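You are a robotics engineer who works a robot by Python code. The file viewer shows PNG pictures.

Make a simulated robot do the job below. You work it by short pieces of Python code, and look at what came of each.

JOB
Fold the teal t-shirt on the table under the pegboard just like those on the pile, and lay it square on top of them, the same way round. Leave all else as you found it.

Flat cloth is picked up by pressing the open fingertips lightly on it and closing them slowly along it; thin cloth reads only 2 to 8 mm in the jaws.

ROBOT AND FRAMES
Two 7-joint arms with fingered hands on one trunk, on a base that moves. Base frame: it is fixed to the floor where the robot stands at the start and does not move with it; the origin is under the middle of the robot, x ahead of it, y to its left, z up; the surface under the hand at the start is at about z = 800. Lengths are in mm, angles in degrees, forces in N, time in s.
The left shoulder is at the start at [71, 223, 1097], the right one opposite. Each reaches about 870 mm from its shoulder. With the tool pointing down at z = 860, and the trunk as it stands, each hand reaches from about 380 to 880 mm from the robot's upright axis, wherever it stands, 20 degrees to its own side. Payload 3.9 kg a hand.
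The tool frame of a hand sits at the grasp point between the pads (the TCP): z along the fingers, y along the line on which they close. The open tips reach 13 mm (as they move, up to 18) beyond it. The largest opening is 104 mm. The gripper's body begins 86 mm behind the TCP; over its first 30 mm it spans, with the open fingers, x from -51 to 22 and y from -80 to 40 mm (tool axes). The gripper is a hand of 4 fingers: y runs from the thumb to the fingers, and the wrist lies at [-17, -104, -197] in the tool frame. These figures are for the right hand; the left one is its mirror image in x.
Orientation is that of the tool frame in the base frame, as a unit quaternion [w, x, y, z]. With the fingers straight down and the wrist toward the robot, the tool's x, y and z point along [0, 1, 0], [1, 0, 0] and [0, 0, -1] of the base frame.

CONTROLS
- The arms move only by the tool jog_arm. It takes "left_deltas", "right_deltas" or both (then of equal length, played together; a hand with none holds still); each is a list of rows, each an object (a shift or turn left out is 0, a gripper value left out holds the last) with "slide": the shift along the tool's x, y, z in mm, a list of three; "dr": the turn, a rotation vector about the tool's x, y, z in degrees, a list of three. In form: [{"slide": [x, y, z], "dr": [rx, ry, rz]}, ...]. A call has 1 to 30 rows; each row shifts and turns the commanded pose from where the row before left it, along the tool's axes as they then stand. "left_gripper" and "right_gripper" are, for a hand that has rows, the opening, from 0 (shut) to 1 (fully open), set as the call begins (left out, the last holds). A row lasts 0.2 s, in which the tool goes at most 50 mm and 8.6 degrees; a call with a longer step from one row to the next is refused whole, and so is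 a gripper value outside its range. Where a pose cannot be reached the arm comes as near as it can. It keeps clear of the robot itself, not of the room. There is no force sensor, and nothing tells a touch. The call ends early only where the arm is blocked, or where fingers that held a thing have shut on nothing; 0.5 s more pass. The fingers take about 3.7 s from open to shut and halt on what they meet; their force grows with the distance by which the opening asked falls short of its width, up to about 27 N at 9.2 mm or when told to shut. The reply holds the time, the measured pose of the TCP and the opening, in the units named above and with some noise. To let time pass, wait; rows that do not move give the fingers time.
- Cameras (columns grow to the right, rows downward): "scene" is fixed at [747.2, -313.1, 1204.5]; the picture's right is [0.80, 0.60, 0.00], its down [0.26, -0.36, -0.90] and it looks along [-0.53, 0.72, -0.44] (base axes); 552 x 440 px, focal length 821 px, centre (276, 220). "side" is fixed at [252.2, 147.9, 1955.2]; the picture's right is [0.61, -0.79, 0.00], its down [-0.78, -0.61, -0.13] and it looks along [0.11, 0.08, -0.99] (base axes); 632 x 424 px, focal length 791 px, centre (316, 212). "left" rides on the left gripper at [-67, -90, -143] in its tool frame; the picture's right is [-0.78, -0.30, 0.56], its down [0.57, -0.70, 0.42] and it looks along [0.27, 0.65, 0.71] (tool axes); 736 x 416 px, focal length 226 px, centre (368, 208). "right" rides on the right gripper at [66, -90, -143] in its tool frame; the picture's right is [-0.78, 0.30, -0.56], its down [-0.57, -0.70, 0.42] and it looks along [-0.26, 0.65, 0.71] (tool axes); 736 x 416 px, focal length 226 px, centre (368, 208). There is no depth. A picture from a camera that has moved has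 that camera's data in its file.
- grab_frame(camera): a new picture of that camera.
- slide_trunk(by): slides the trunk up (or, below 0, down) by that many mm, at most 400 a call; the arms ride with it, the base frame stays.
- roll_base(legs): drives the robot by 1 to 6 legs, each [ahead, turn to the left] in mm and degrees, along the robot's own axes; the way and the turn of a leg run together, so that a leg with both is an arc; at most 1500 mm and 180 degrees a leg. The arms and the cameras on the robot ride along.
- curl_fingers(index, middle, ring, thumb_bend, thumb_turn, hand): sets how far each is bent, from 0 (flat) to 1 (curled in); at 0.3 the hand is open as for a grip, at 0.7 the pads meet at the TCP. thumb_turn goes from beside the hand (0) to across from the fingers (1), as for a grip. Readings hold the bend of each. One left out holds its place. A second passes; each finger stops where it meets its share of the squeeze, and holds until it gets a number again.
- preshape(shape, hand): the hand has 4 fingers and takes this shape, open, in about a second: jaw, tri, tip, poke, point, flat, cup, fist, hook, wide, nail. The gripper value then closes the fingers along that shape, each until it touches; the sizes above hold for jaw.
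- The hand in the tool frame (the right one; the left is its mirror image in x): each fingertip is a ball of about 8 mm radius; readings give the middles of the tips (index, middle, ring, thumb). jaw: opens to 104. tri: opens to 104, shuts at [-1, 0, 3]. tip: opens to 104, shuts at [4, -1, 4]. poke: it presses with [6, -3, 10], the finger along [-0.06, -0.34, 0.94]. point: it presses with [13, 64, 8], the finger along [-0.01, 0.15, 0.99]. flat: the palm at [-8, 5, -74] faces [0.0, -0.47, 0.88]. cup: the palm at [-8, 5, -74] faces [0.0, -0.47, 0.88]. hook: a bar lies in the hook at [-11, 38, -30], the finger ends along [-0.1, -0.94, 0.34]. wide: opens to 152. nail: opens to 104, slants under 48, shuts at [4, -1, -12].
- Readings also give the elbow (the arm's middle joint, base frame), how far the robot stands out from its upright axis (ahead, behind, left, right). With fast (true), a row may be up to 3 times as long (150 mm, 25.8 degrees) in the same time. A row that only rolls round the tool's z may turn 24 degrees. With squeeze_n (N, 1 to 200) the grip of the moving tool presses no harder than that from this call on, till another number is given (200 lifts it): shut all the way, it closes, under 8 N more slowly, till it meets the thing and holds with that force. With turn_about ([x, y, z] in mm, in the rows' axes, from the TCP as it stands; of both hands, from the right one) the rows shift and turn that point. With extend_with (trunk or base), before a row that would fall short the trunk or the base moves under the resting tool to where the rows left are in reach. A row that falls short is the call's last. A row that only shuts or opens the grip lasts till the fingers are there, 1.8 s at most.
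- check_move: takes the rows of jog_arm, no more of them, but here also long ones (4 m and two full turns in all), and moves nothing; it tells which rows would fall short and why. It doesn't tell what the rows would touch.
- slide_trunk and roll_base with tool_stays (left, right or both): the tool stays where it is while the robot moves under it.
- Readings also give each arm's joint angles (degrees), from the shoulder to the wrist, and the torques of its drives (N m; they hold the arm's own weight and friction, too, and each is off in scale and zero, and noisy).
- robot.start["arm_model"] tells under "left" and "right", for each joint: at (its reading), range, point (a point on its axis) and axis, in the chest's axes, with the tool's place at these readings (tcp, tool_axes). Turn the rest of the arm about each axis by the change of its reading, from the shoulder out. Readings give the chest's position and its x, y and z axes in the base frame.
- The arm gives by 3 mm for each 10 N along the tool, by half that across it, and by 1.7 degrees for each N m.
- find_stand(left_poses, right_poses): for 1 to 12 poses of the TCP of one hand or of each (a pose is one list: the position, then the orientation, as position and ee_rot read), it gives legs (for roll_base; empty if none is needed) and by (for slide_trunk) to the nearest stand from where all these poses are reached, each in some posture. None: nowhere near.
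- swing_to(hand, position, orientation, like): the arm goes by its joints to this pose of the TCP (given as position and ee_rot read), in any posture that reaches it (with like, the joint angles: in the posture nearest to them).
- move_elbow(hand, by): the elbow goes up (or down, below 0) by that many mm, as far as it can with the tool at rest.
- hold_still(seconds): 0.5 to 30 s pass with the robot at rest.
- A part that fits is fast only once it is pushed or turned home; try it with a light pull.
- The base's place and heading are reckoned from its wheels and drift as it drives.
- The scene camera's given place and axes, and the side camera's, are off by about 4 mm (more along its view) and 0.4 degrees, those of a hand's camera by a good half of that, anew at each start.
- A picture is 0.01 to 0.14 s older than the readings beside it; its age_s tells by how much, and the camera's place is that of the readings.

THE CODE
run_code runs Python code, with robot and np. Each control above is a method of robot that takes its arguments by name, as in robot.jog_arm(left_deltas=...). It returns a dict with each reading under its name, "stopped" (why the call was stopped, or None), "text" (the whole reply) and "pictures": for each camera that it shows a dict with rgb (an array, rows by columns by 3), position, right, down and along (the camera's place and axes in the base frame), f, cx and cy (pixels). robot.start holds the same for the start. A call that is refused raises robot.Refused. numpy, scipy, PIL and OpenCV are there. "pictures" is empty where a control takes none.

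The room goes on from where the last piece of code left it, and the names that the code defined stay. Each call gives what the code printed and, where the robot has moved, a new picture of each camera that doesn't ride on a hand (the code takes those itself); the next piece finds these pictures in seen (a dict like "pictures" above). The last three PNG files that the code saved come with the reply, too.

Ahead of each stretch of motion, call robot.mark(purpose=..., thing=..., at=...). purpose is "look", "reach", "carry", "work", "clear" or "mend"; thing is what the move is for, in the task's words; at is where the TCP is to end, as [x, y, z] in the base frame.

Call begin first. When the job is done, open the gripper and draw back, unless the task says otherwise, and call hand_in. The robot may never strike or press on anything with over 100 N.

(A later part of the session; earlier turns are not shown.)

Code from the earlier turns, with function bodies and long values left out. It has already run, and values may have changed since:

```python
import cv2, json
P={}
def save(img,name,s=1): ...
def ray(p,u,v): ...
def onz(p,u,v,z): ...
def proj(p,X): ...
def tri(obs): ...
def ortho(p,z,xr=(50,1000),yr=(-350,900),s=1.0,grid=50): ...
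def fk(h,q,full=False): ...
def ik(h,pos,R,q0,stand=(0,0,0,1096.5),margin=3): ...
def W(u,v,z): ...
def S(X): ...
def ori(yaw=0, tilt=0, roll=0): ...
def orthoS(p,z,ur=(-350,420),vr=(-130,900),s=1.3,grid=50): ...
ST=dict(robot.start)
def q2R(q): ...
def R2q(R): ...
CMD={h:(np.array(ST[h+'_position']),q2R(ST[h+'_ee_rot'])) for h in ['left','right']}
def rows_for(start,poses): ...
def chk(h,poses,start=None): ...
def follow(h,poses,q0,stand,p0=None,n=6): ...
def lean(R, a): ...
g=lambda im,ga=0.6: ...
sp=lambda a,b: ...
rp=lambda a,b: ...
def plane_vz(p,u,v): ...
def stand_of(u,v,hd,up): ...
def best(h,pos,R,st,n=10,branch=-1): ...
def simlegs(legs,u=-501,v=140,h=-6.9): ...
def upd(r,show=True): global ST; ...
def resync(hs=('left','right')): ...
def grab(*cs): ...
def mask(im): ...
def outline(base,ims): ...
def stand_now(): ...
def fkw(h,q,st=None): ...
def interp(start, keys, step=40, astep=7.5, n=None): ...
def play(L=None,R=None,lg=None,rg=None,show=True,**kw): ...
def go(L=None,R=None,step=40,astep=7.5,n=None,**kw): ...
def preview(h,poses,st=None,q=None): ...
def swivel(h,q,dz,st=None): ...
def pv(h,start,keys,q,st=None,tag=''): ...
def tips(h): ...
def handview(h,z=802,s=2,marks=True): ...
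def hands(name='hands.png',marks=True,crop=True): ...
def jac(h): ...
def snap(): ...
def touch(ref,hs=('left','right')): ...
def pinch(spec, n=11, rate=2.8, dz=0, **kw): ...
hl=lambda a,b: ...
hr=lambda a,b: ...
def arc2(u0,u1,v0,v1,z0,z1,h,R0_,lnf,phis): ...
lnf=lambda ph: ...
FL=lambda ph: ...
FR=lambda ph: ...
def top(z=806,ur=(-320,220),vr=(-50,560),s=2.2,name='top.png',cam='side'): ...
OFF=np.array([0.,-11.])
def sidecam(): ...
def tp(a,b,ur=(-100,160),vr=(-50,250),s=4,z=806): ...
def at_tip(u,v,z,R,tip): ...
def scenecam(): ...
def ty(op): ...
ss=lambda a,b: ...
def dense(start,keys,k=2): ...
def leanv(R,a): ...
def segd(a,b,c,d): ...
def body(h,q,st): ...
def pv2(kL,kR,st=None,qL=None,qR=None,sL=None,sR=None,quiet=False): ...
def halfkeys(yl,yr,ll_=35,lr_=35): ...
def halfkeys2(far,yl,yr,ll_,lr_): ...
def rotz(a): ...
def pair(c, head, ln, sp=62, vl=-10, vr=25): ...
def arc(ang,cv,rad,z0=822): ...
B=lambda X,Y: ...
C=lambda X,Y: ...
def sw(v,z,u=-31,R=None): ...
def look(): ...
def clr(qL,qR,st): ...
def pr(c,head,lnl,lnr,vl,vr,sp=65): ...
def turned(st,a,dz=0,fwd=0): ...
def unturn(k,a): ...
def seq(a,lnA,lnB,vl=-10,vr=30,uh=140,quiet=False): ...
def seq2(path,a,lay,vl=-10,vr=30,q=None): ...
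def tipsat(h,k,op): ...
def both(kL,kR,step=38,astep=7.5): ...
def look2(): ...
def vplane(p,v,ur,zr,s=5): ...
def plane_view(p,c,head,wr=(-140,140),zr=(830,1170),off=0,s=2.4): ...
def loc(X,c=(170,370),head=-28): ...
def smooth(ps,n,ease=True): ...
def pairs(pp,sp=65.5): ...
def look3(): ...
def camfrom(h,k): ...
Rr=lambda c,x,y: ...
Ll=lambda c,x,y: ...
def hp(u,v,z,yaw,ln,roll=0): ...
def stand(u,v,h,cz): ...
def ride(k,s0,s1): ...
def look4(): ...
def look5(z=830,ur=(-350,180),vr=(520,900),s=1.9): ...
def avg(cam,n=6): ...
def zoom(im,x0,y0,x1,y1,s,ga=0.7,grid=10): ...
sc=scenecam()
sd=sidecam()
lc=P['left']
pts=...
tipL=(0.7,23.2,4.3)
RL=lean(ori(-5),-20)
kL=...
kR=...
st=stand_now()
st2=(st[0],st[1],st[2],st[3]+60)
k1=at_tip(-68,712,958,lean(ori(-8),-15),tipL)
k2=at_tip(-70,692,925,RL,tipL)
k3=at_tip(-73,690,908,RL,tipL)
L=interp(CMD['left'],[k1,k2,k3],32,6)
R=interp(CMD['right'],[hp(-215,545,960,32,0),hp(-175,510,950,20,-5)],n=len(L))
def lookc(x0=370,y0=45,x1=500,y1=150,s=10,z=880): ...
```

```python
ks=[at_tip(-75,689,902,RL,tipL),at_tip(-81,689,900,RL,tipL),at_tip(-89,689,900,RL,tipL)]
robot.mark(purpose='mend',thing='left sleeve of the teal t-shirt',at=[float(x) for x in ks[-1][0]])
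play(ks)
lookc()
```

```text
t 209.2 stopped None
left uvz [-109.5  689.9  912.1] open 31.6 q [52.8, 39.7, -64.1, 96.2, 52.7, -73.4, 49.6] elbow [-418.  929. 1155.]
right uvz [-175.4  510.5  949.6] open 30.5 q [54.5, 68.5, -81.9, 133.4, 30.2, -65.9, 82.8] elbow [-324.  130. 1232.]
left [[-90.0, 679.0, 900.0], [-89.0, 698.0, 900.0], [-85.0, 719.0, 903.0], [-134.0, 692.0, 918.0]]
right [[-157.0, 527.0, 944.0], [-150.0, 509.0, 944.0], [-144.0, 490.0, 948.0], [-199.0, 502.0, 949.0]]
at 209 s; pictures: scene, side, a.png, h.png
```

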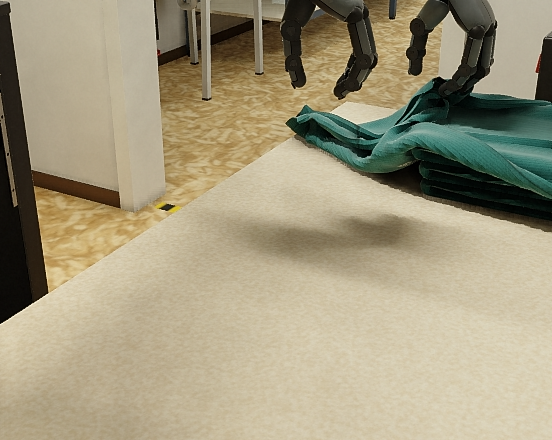

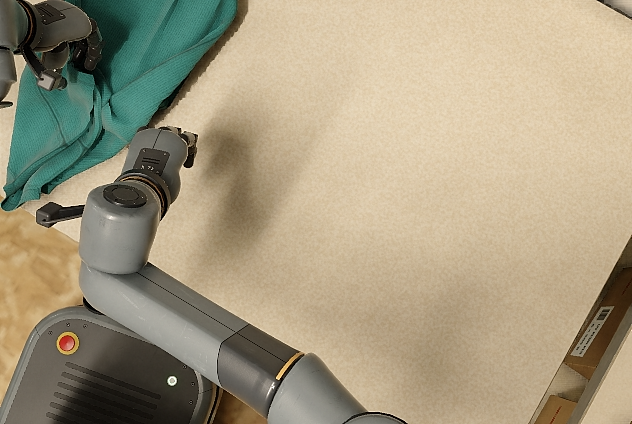

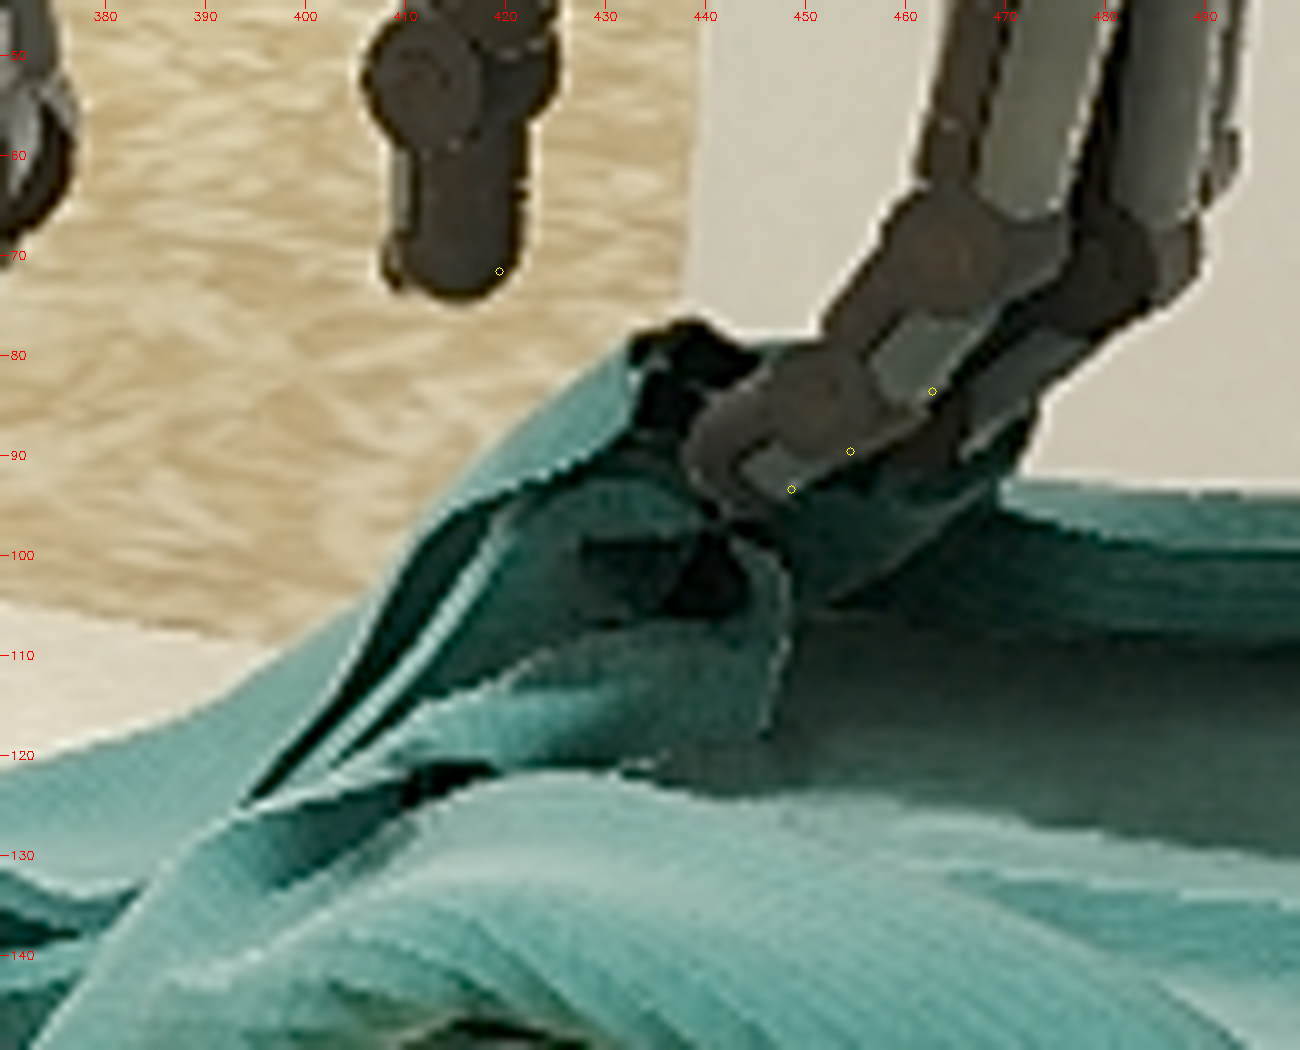

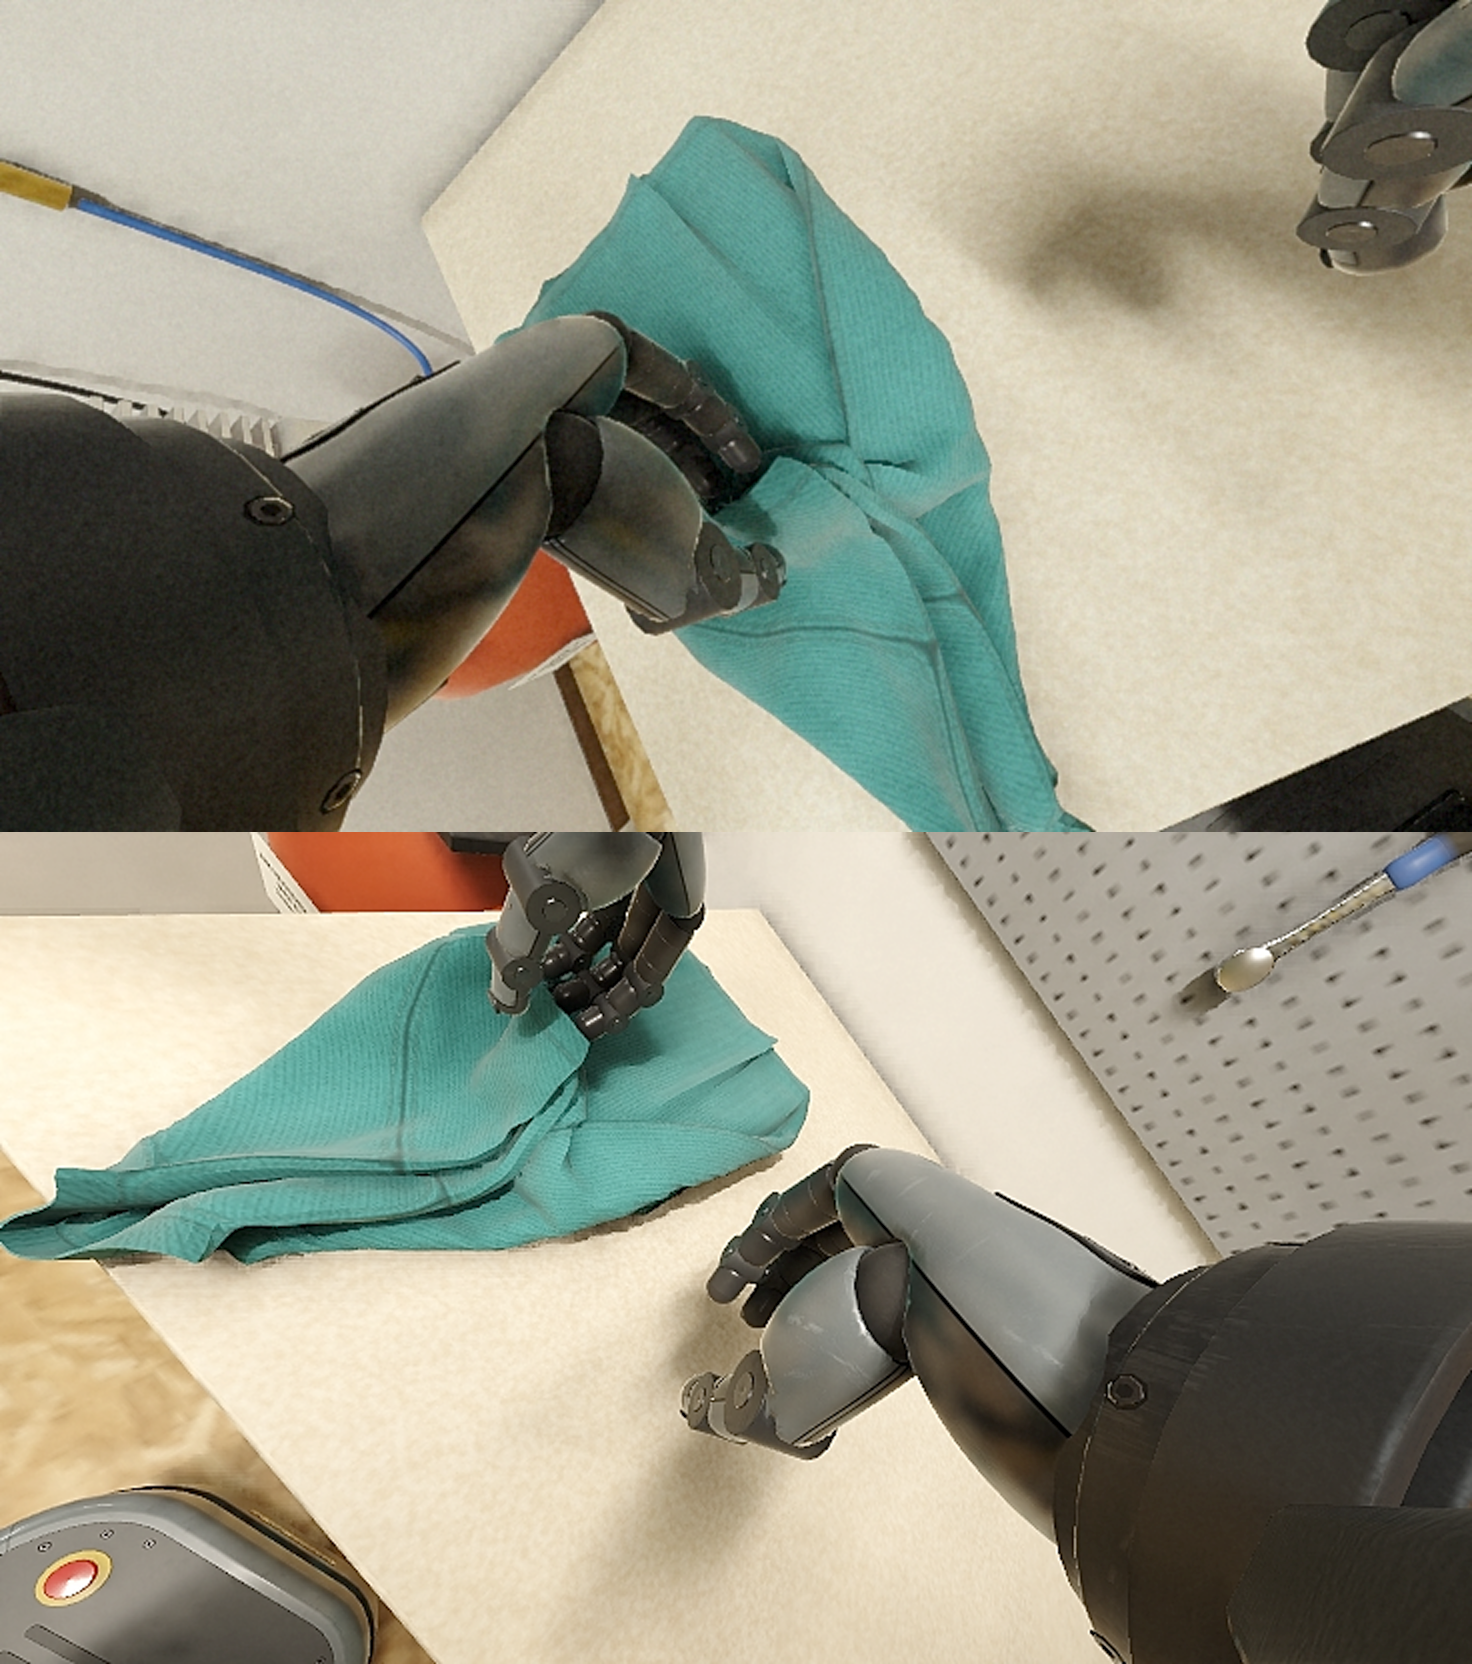

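```python
RL2=lean(ori(-5),-5)
k=at_tip(-90,688,900,RL2,tipL)
robot.mark(purpose='mend',thing='left sleeve of the teal t-shirt',at=[float(x) for x in k[0]+RL2[:,1]*12])
play(interp(CMD['left'],[k],n=2),show=False)
pinch({'left':12},n=8,rate=2.4,squeeze_n=9)
print(ST['left_opening'],ST['left_bend'])
lookc()
```

```text
0.0 [0.7, 0.71, 0.72, 0.7, 1.0]
left [[-99.0, 680.0, 901.0], [-98.0, 699.0, 900.0], [-98.0, 717.0, 904.0], [-111.0, 689.0, 901.0]]
right [[-157.0, 527.0, 944.0], [-150.0, 509.0, 944.0], [-143.0, 489.0, 948.0], [-199.0, 502.0, 949.0]]
at 212 s; pictures: scene, side, a.png, h.png
```

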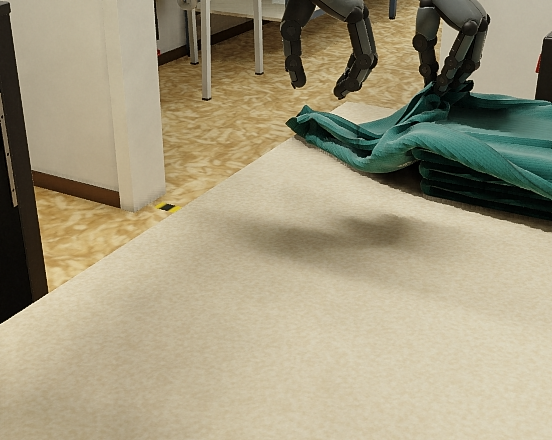

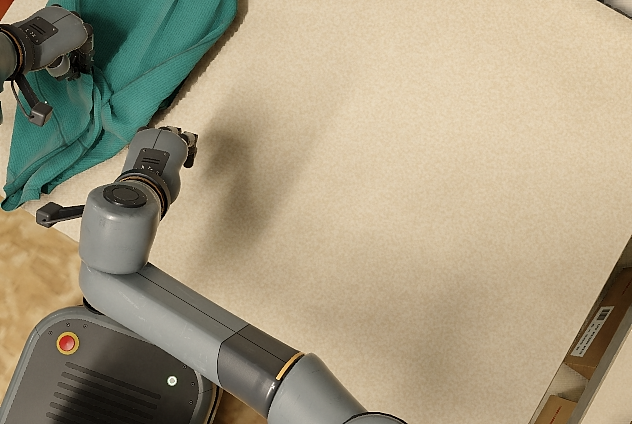

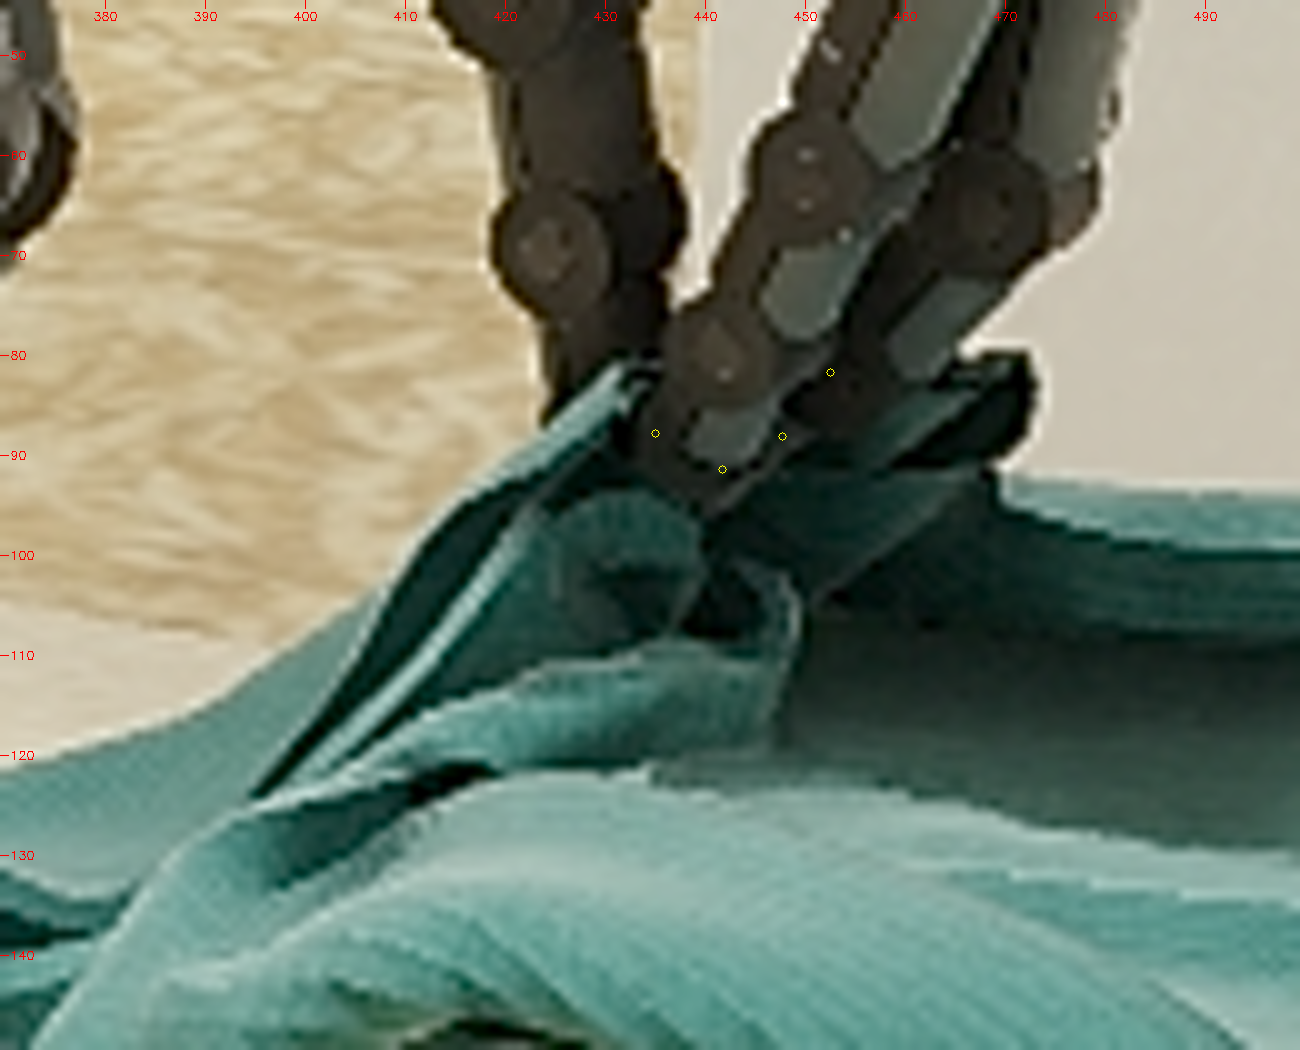

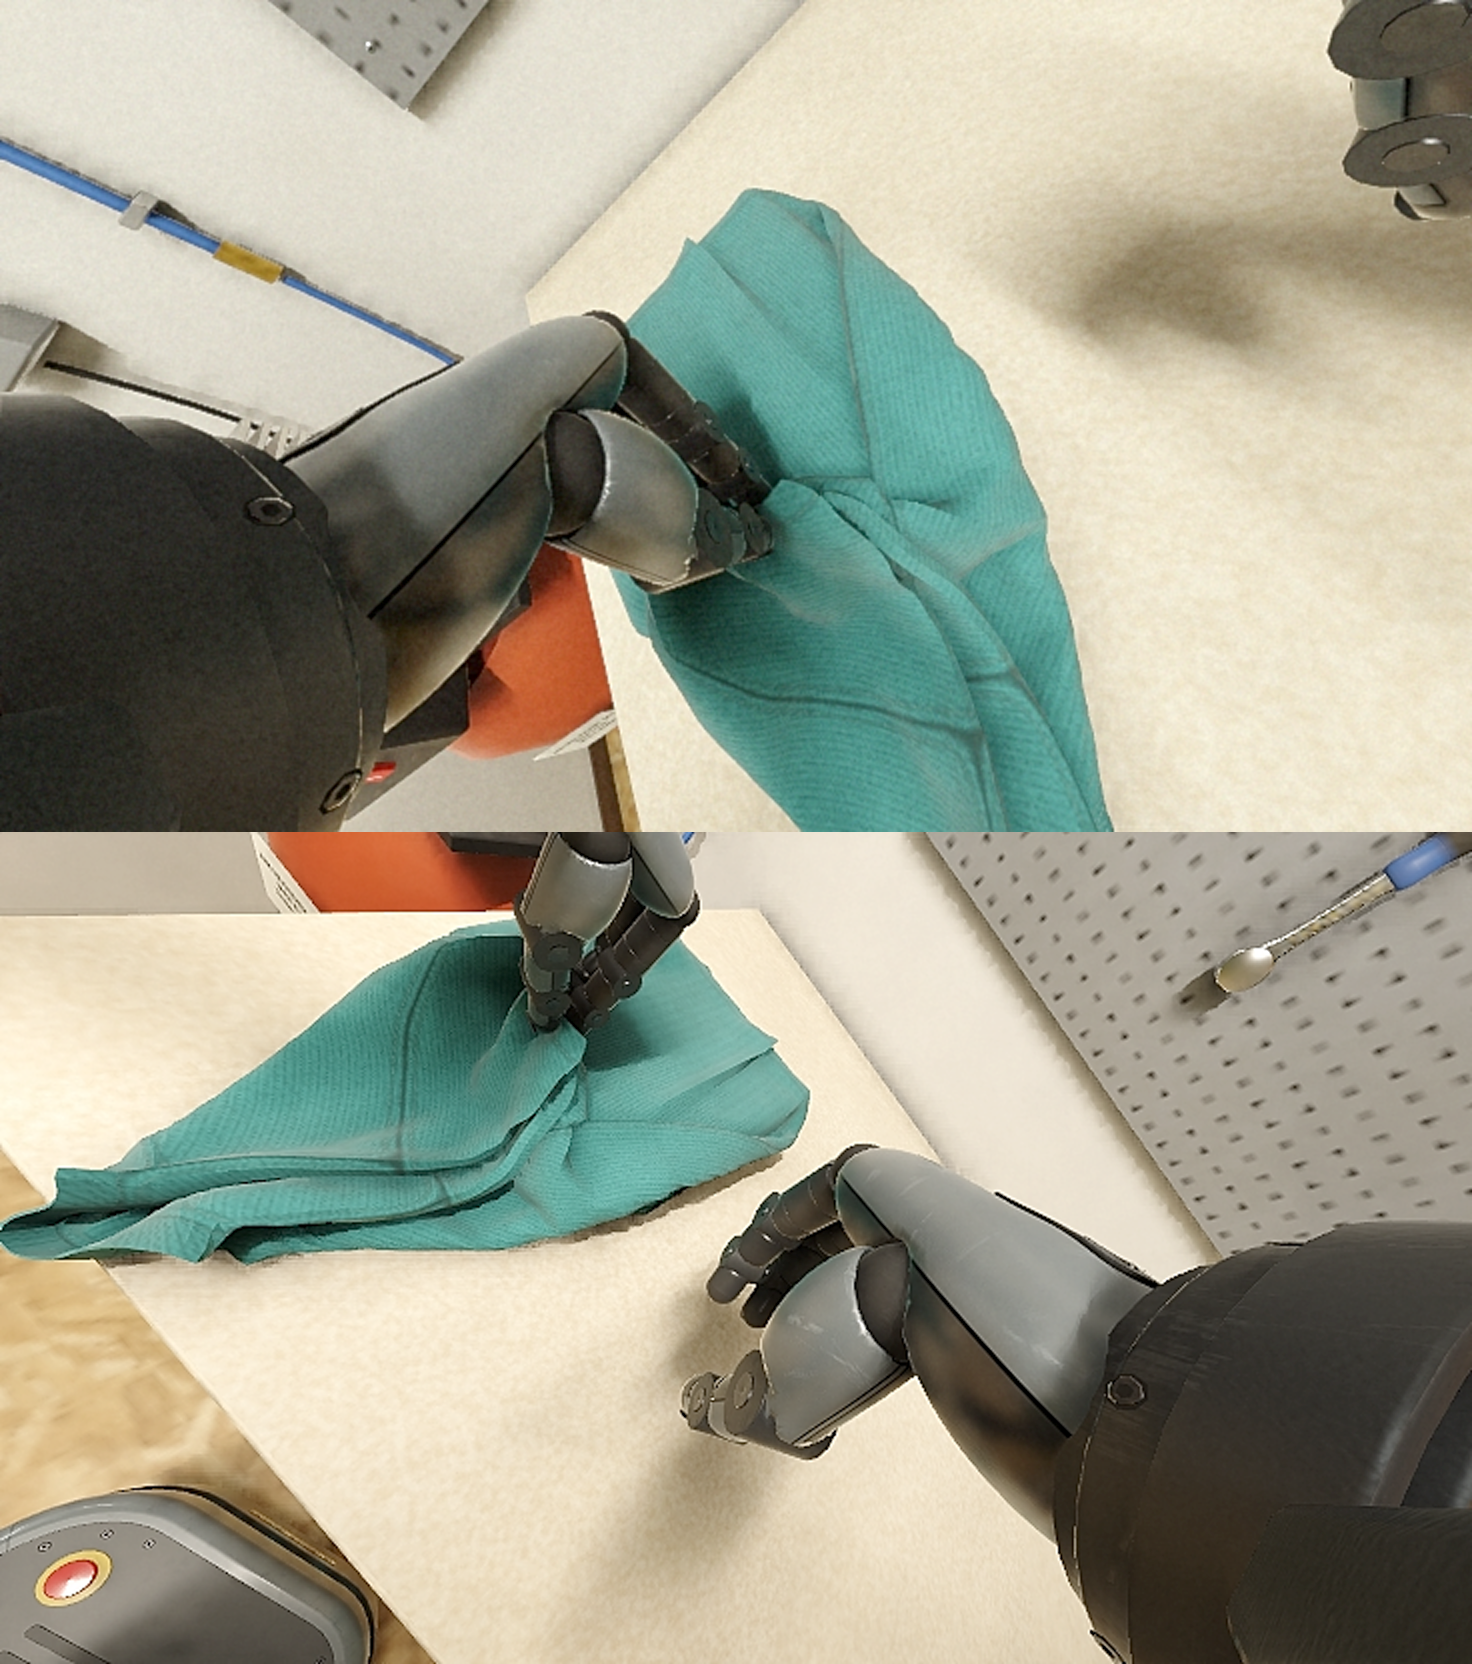

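```python
ks=[hp(-115,695,922,-3,-4),hp(-130,715,945,0,-3)]
robot.mark(purpose='mend',thing='left sleeve of the teal t-shirt',at=[float(x) for x in ks[-1][0]])
play(interp(CMD['left'],ks,14,6))
lookc(350,20,500,150,9)
```

```text
t 213.7 stopped None
left uvz [-130.2  714.7  946. ] open 0.0 q [43.7, 51.4, -63.0, 115.6, 30.9, -69.7, 64.4] elbow [-473.  977. 1152.]
right uvz [-175.2  510.2  950.1] open 30.5 q [54.7, 68.6, -81.8, 133.5, 30.4, -66.0, 82.8] elbow [-324.  130. 1232.]
left [[-128.0, 708.0, 941.0], [-128.0, 726.0, 941.0], [-130.0, 744.0, 945.0], [-141.0, 716.0, 944.0]]
right [[-157.0, 526.0, 944.0], [-150.0, 509.0, 944.0], [-143.0, 489.0, 948.0], [-199.0, 502.0, 949.0]]
at 214 s; pictures: scene, side, a.png, h.png
```

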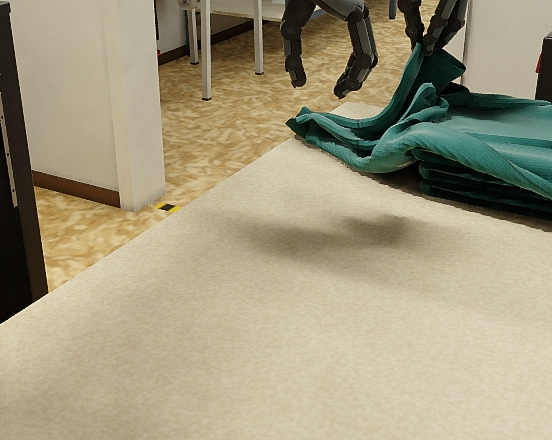

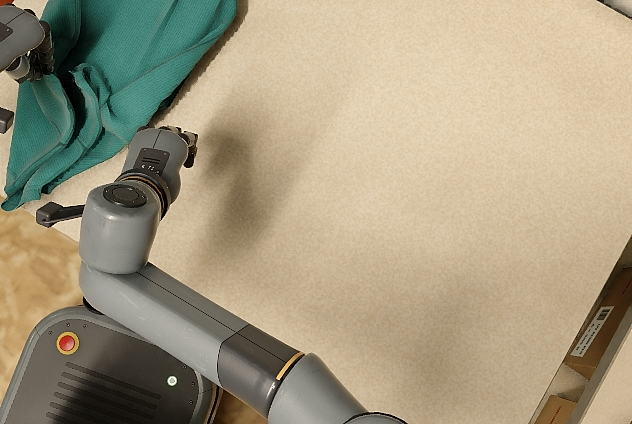

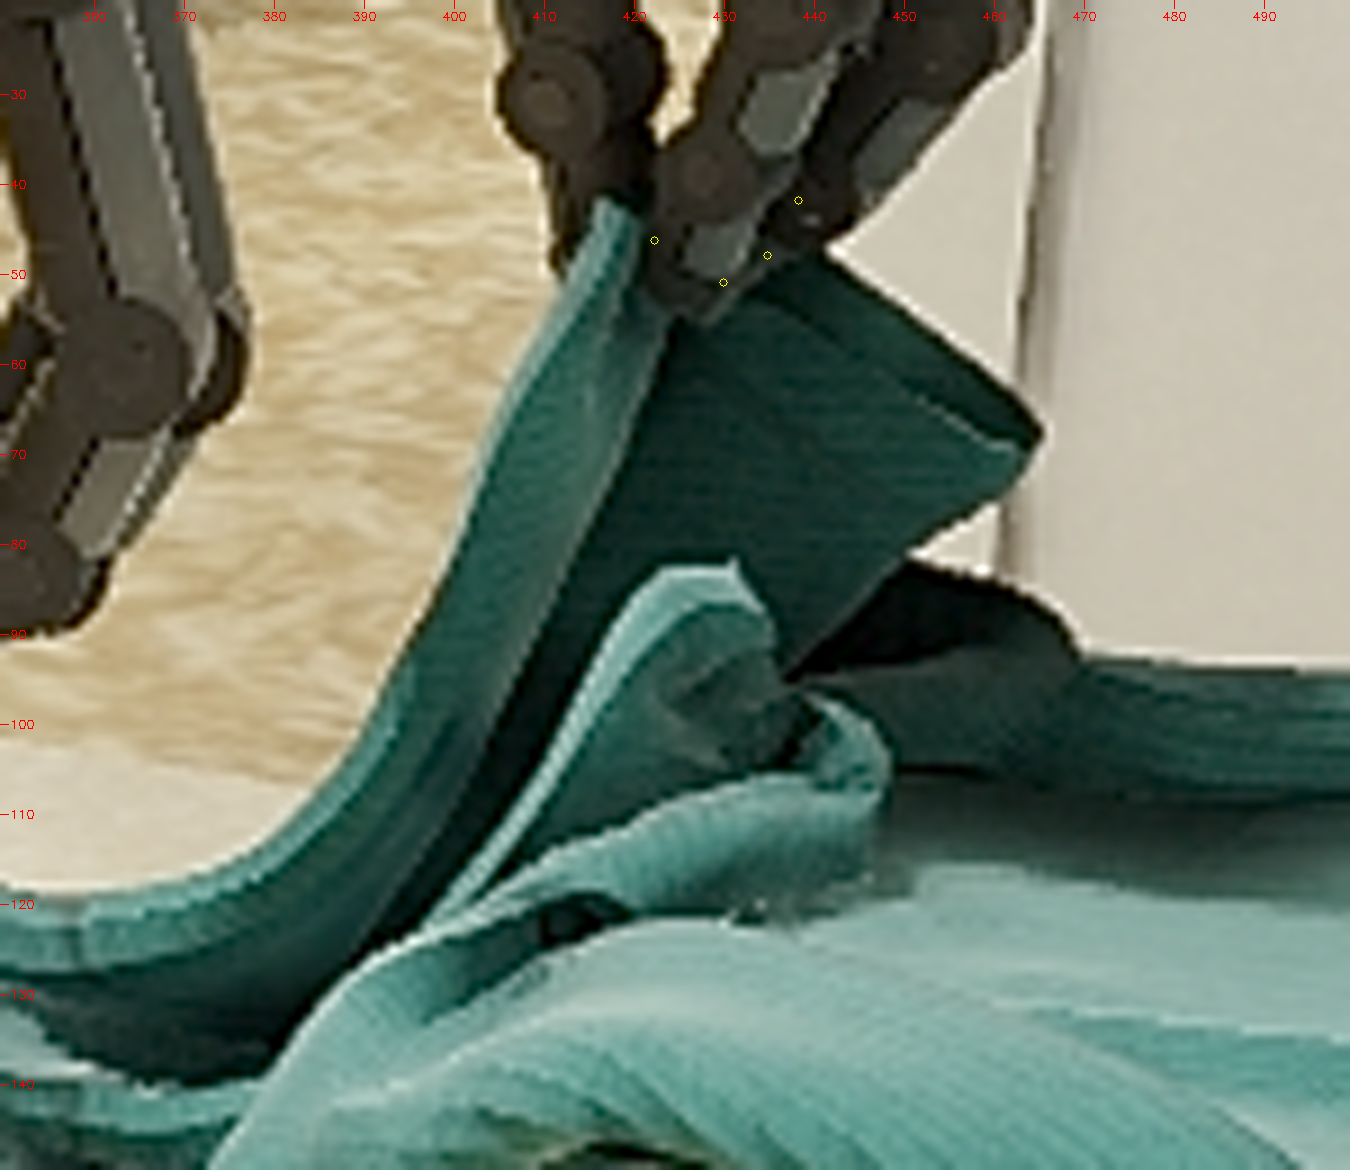

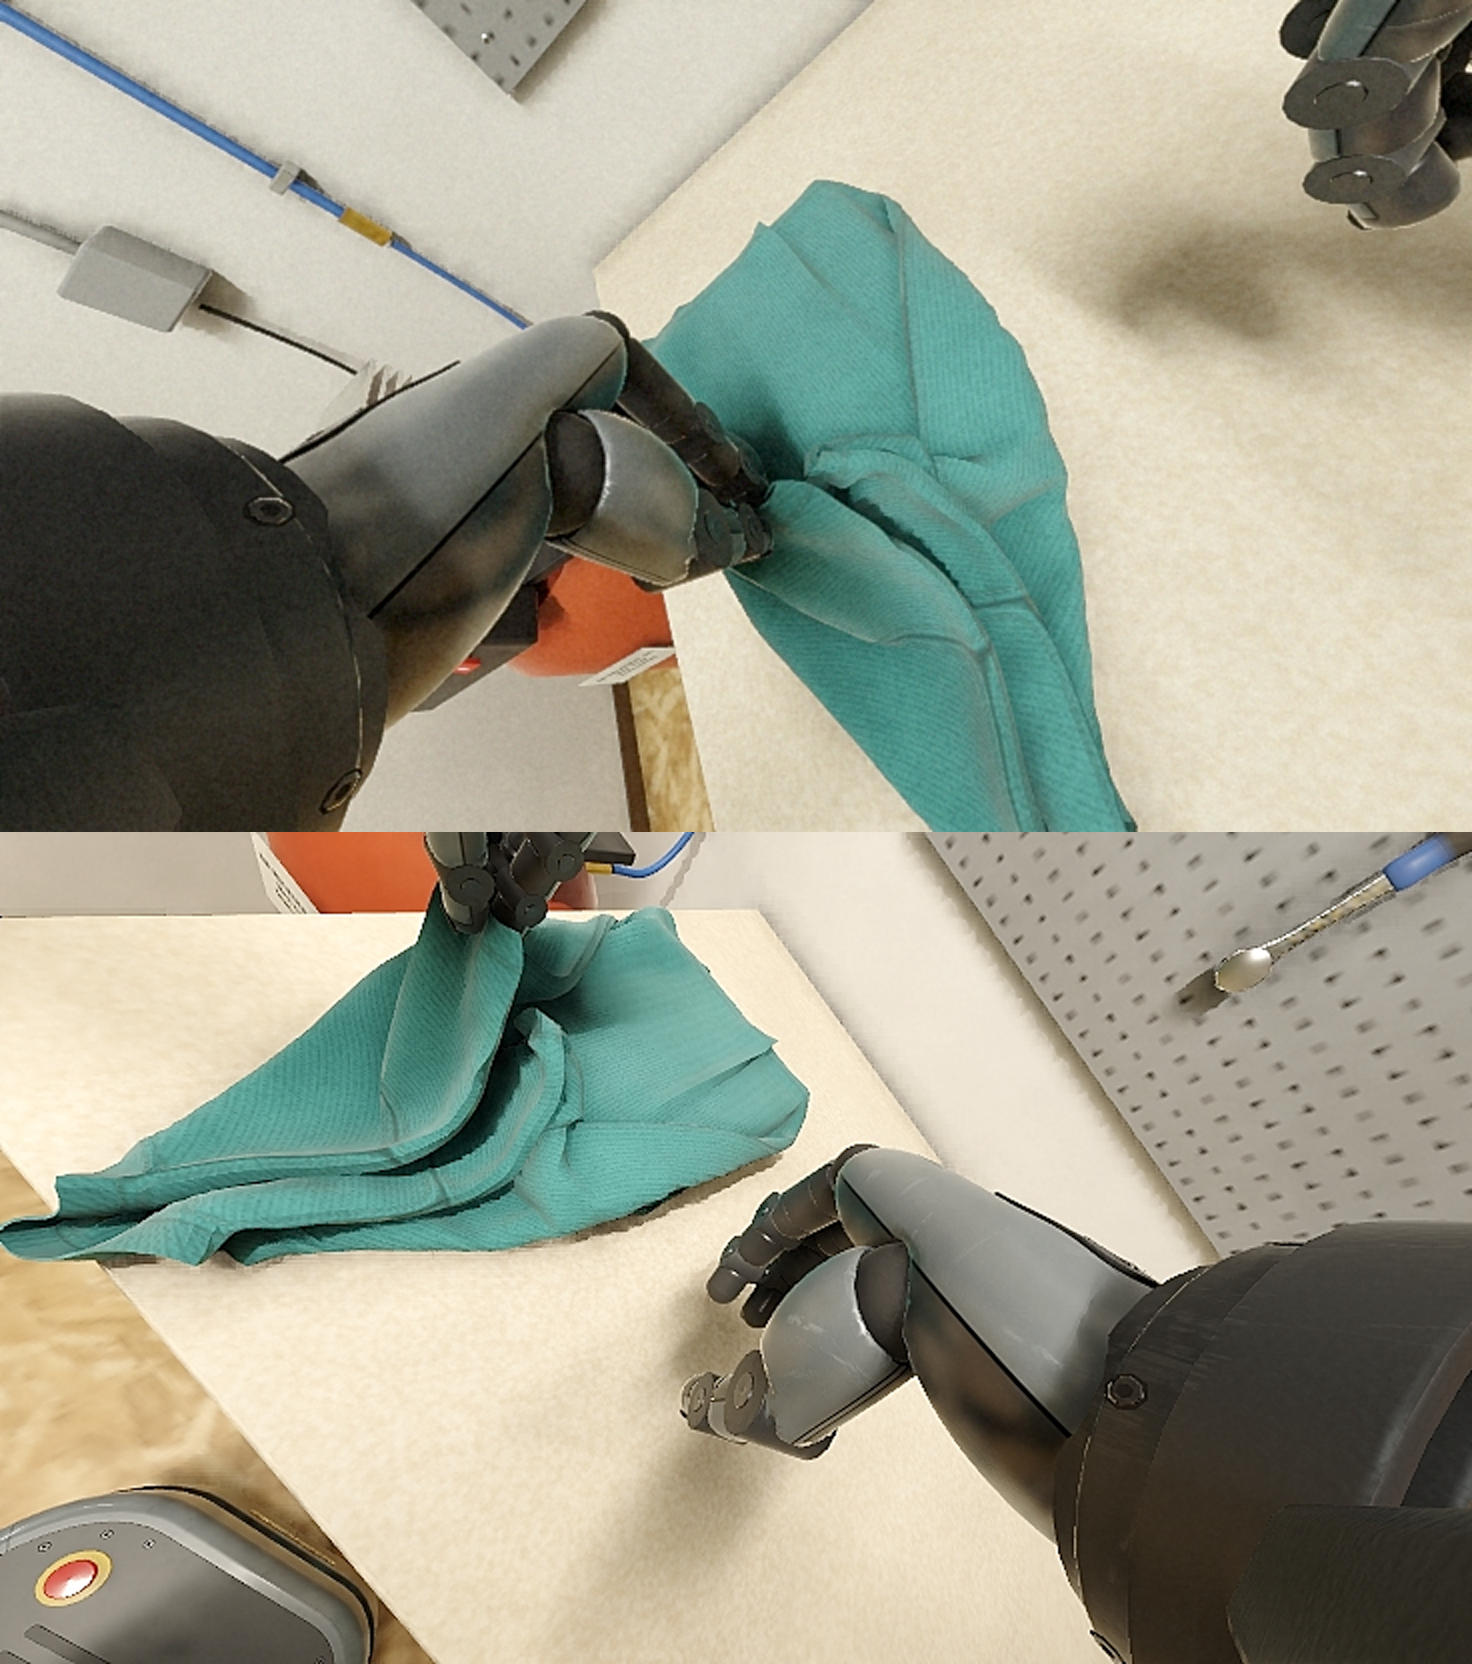

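```python
X,e=tri([(scenecam(),431,83),(P['right'],267,90),(P['left'],409,228)]);print(S(X).round(1),e)
kL=[hp(-150,770,960,4,-2),hp(-185,875,940,12,0)]
kR=[hp(-160,560,965,20,-8),hp(-135,630,965,18,-10)]
_=pv2(kL,kR)
robot.mark(purpose='mend',thing='sleeves of the teal t-shirt',at=[float(x) for x in kL[-1][0]])
L,R=both(kL,kR,24,6)
play(L,R)
lookc(350,20,500,150,9)
```

```text
[-116.3  690.   909.2] [array([ 0.6, -2.1]), array([7.5, 4. ]), array([-1. ,  8.1])]
[-150.  770.  960.] [-160.  560.  965.] err 0 0 marg (22, 4) (17, 4) clear 62 elL [-513. 1009. 1173.] elR [-289.  177. 1227.] minv 153
[-185.  875.  940.] [-135.  630.  965.] err 0 0 marg (19, 4) (32, 4) clear 66 elL [-588. 1041. 1209.] elR [-260.  250. 1216.] minv 195
t 216.2 stopped None
left uvz [-185.1  874.8  940.4] open 0.0 q [26.3, 76.6, -53.2, 124.5, 28.6, -56.6, 70.7] elbow [-588. 1040. 1208.]
right uvz [-135.1  630.1  965.7] open 30.5 q [66.6, 43.8, -79.5, 112.1, 45.7, -74.3, 81.1] elbow [-260.  249. 1216.]
left [[-181.0, 868.0, 936.0], [-185.0, 887.0, 936.0], [-191.0, 904.0, 939.0], [-195.0, 874.0, 937.0]]
right [[-117.0, 645.0, 958.0], [-110.0, 628.0, 958.0], [-104.0, 608.0, 962.0], [-159.0, 623.0, 967.0]]
at 216 s; pictures: scene, side, a.png, h.png
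```

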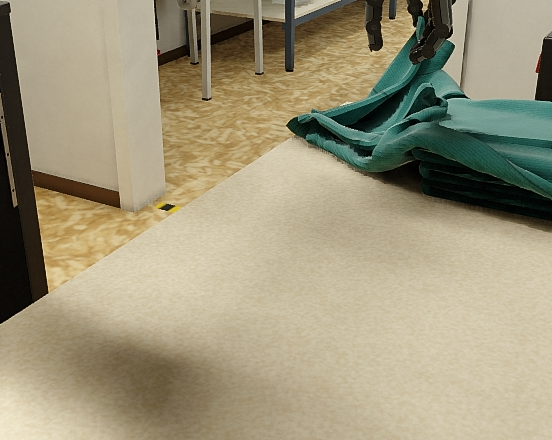

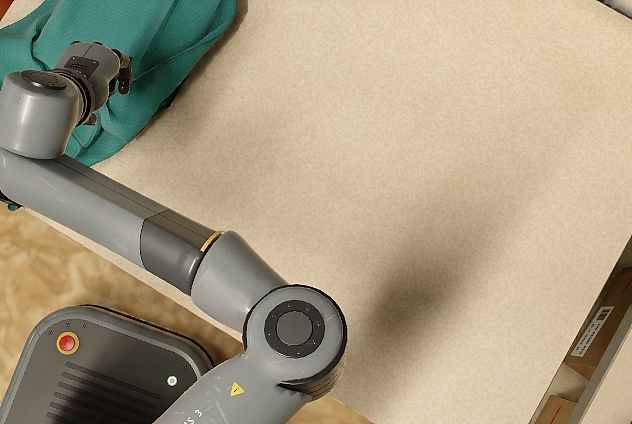

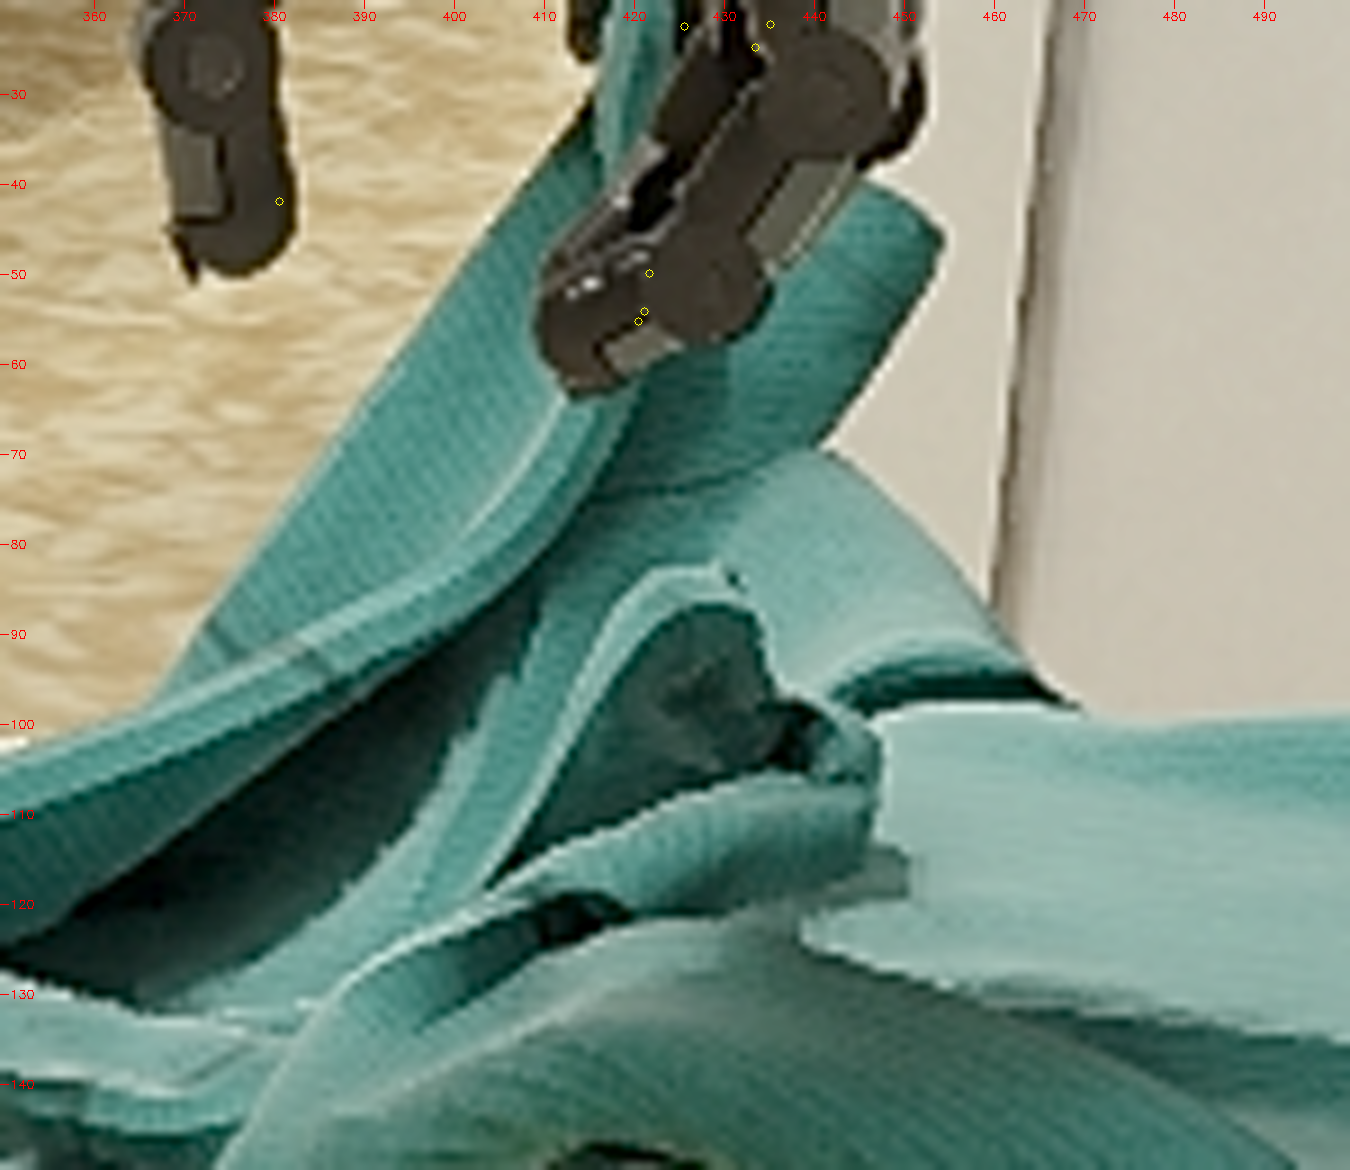

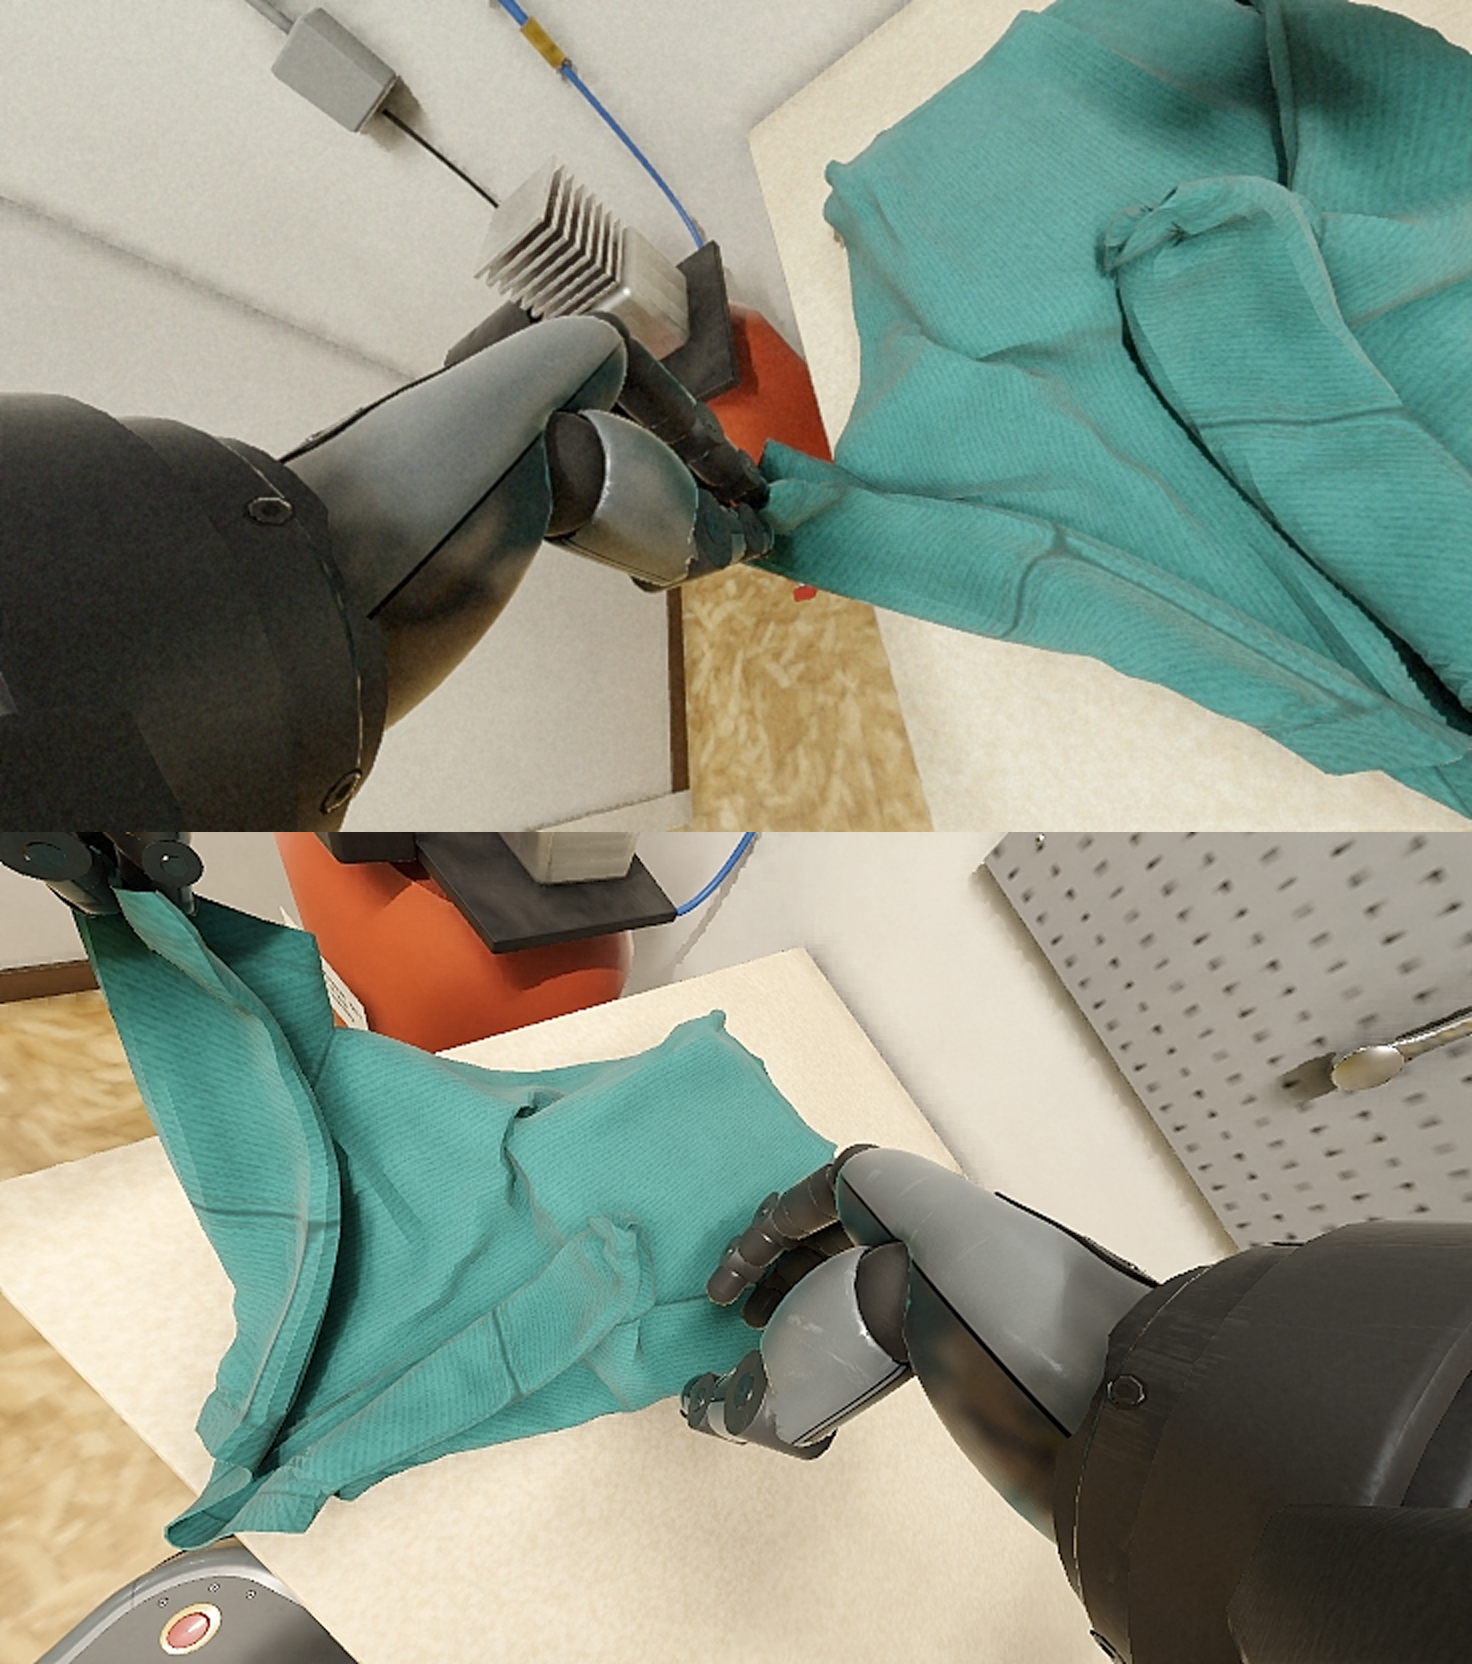

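```python
A={c:avg(c) for c in ('scene','right','left')}
save(zoom(A['left'],530,60,736,260,6),'a.png')
save(zoom(A['right'],200,160,360,310,8),'b.png')
save(zoom(A['right'],60,230,260,370,6),'c.png')
```

```text
at 216 s; pictures: a.png, b.png, c.png
```

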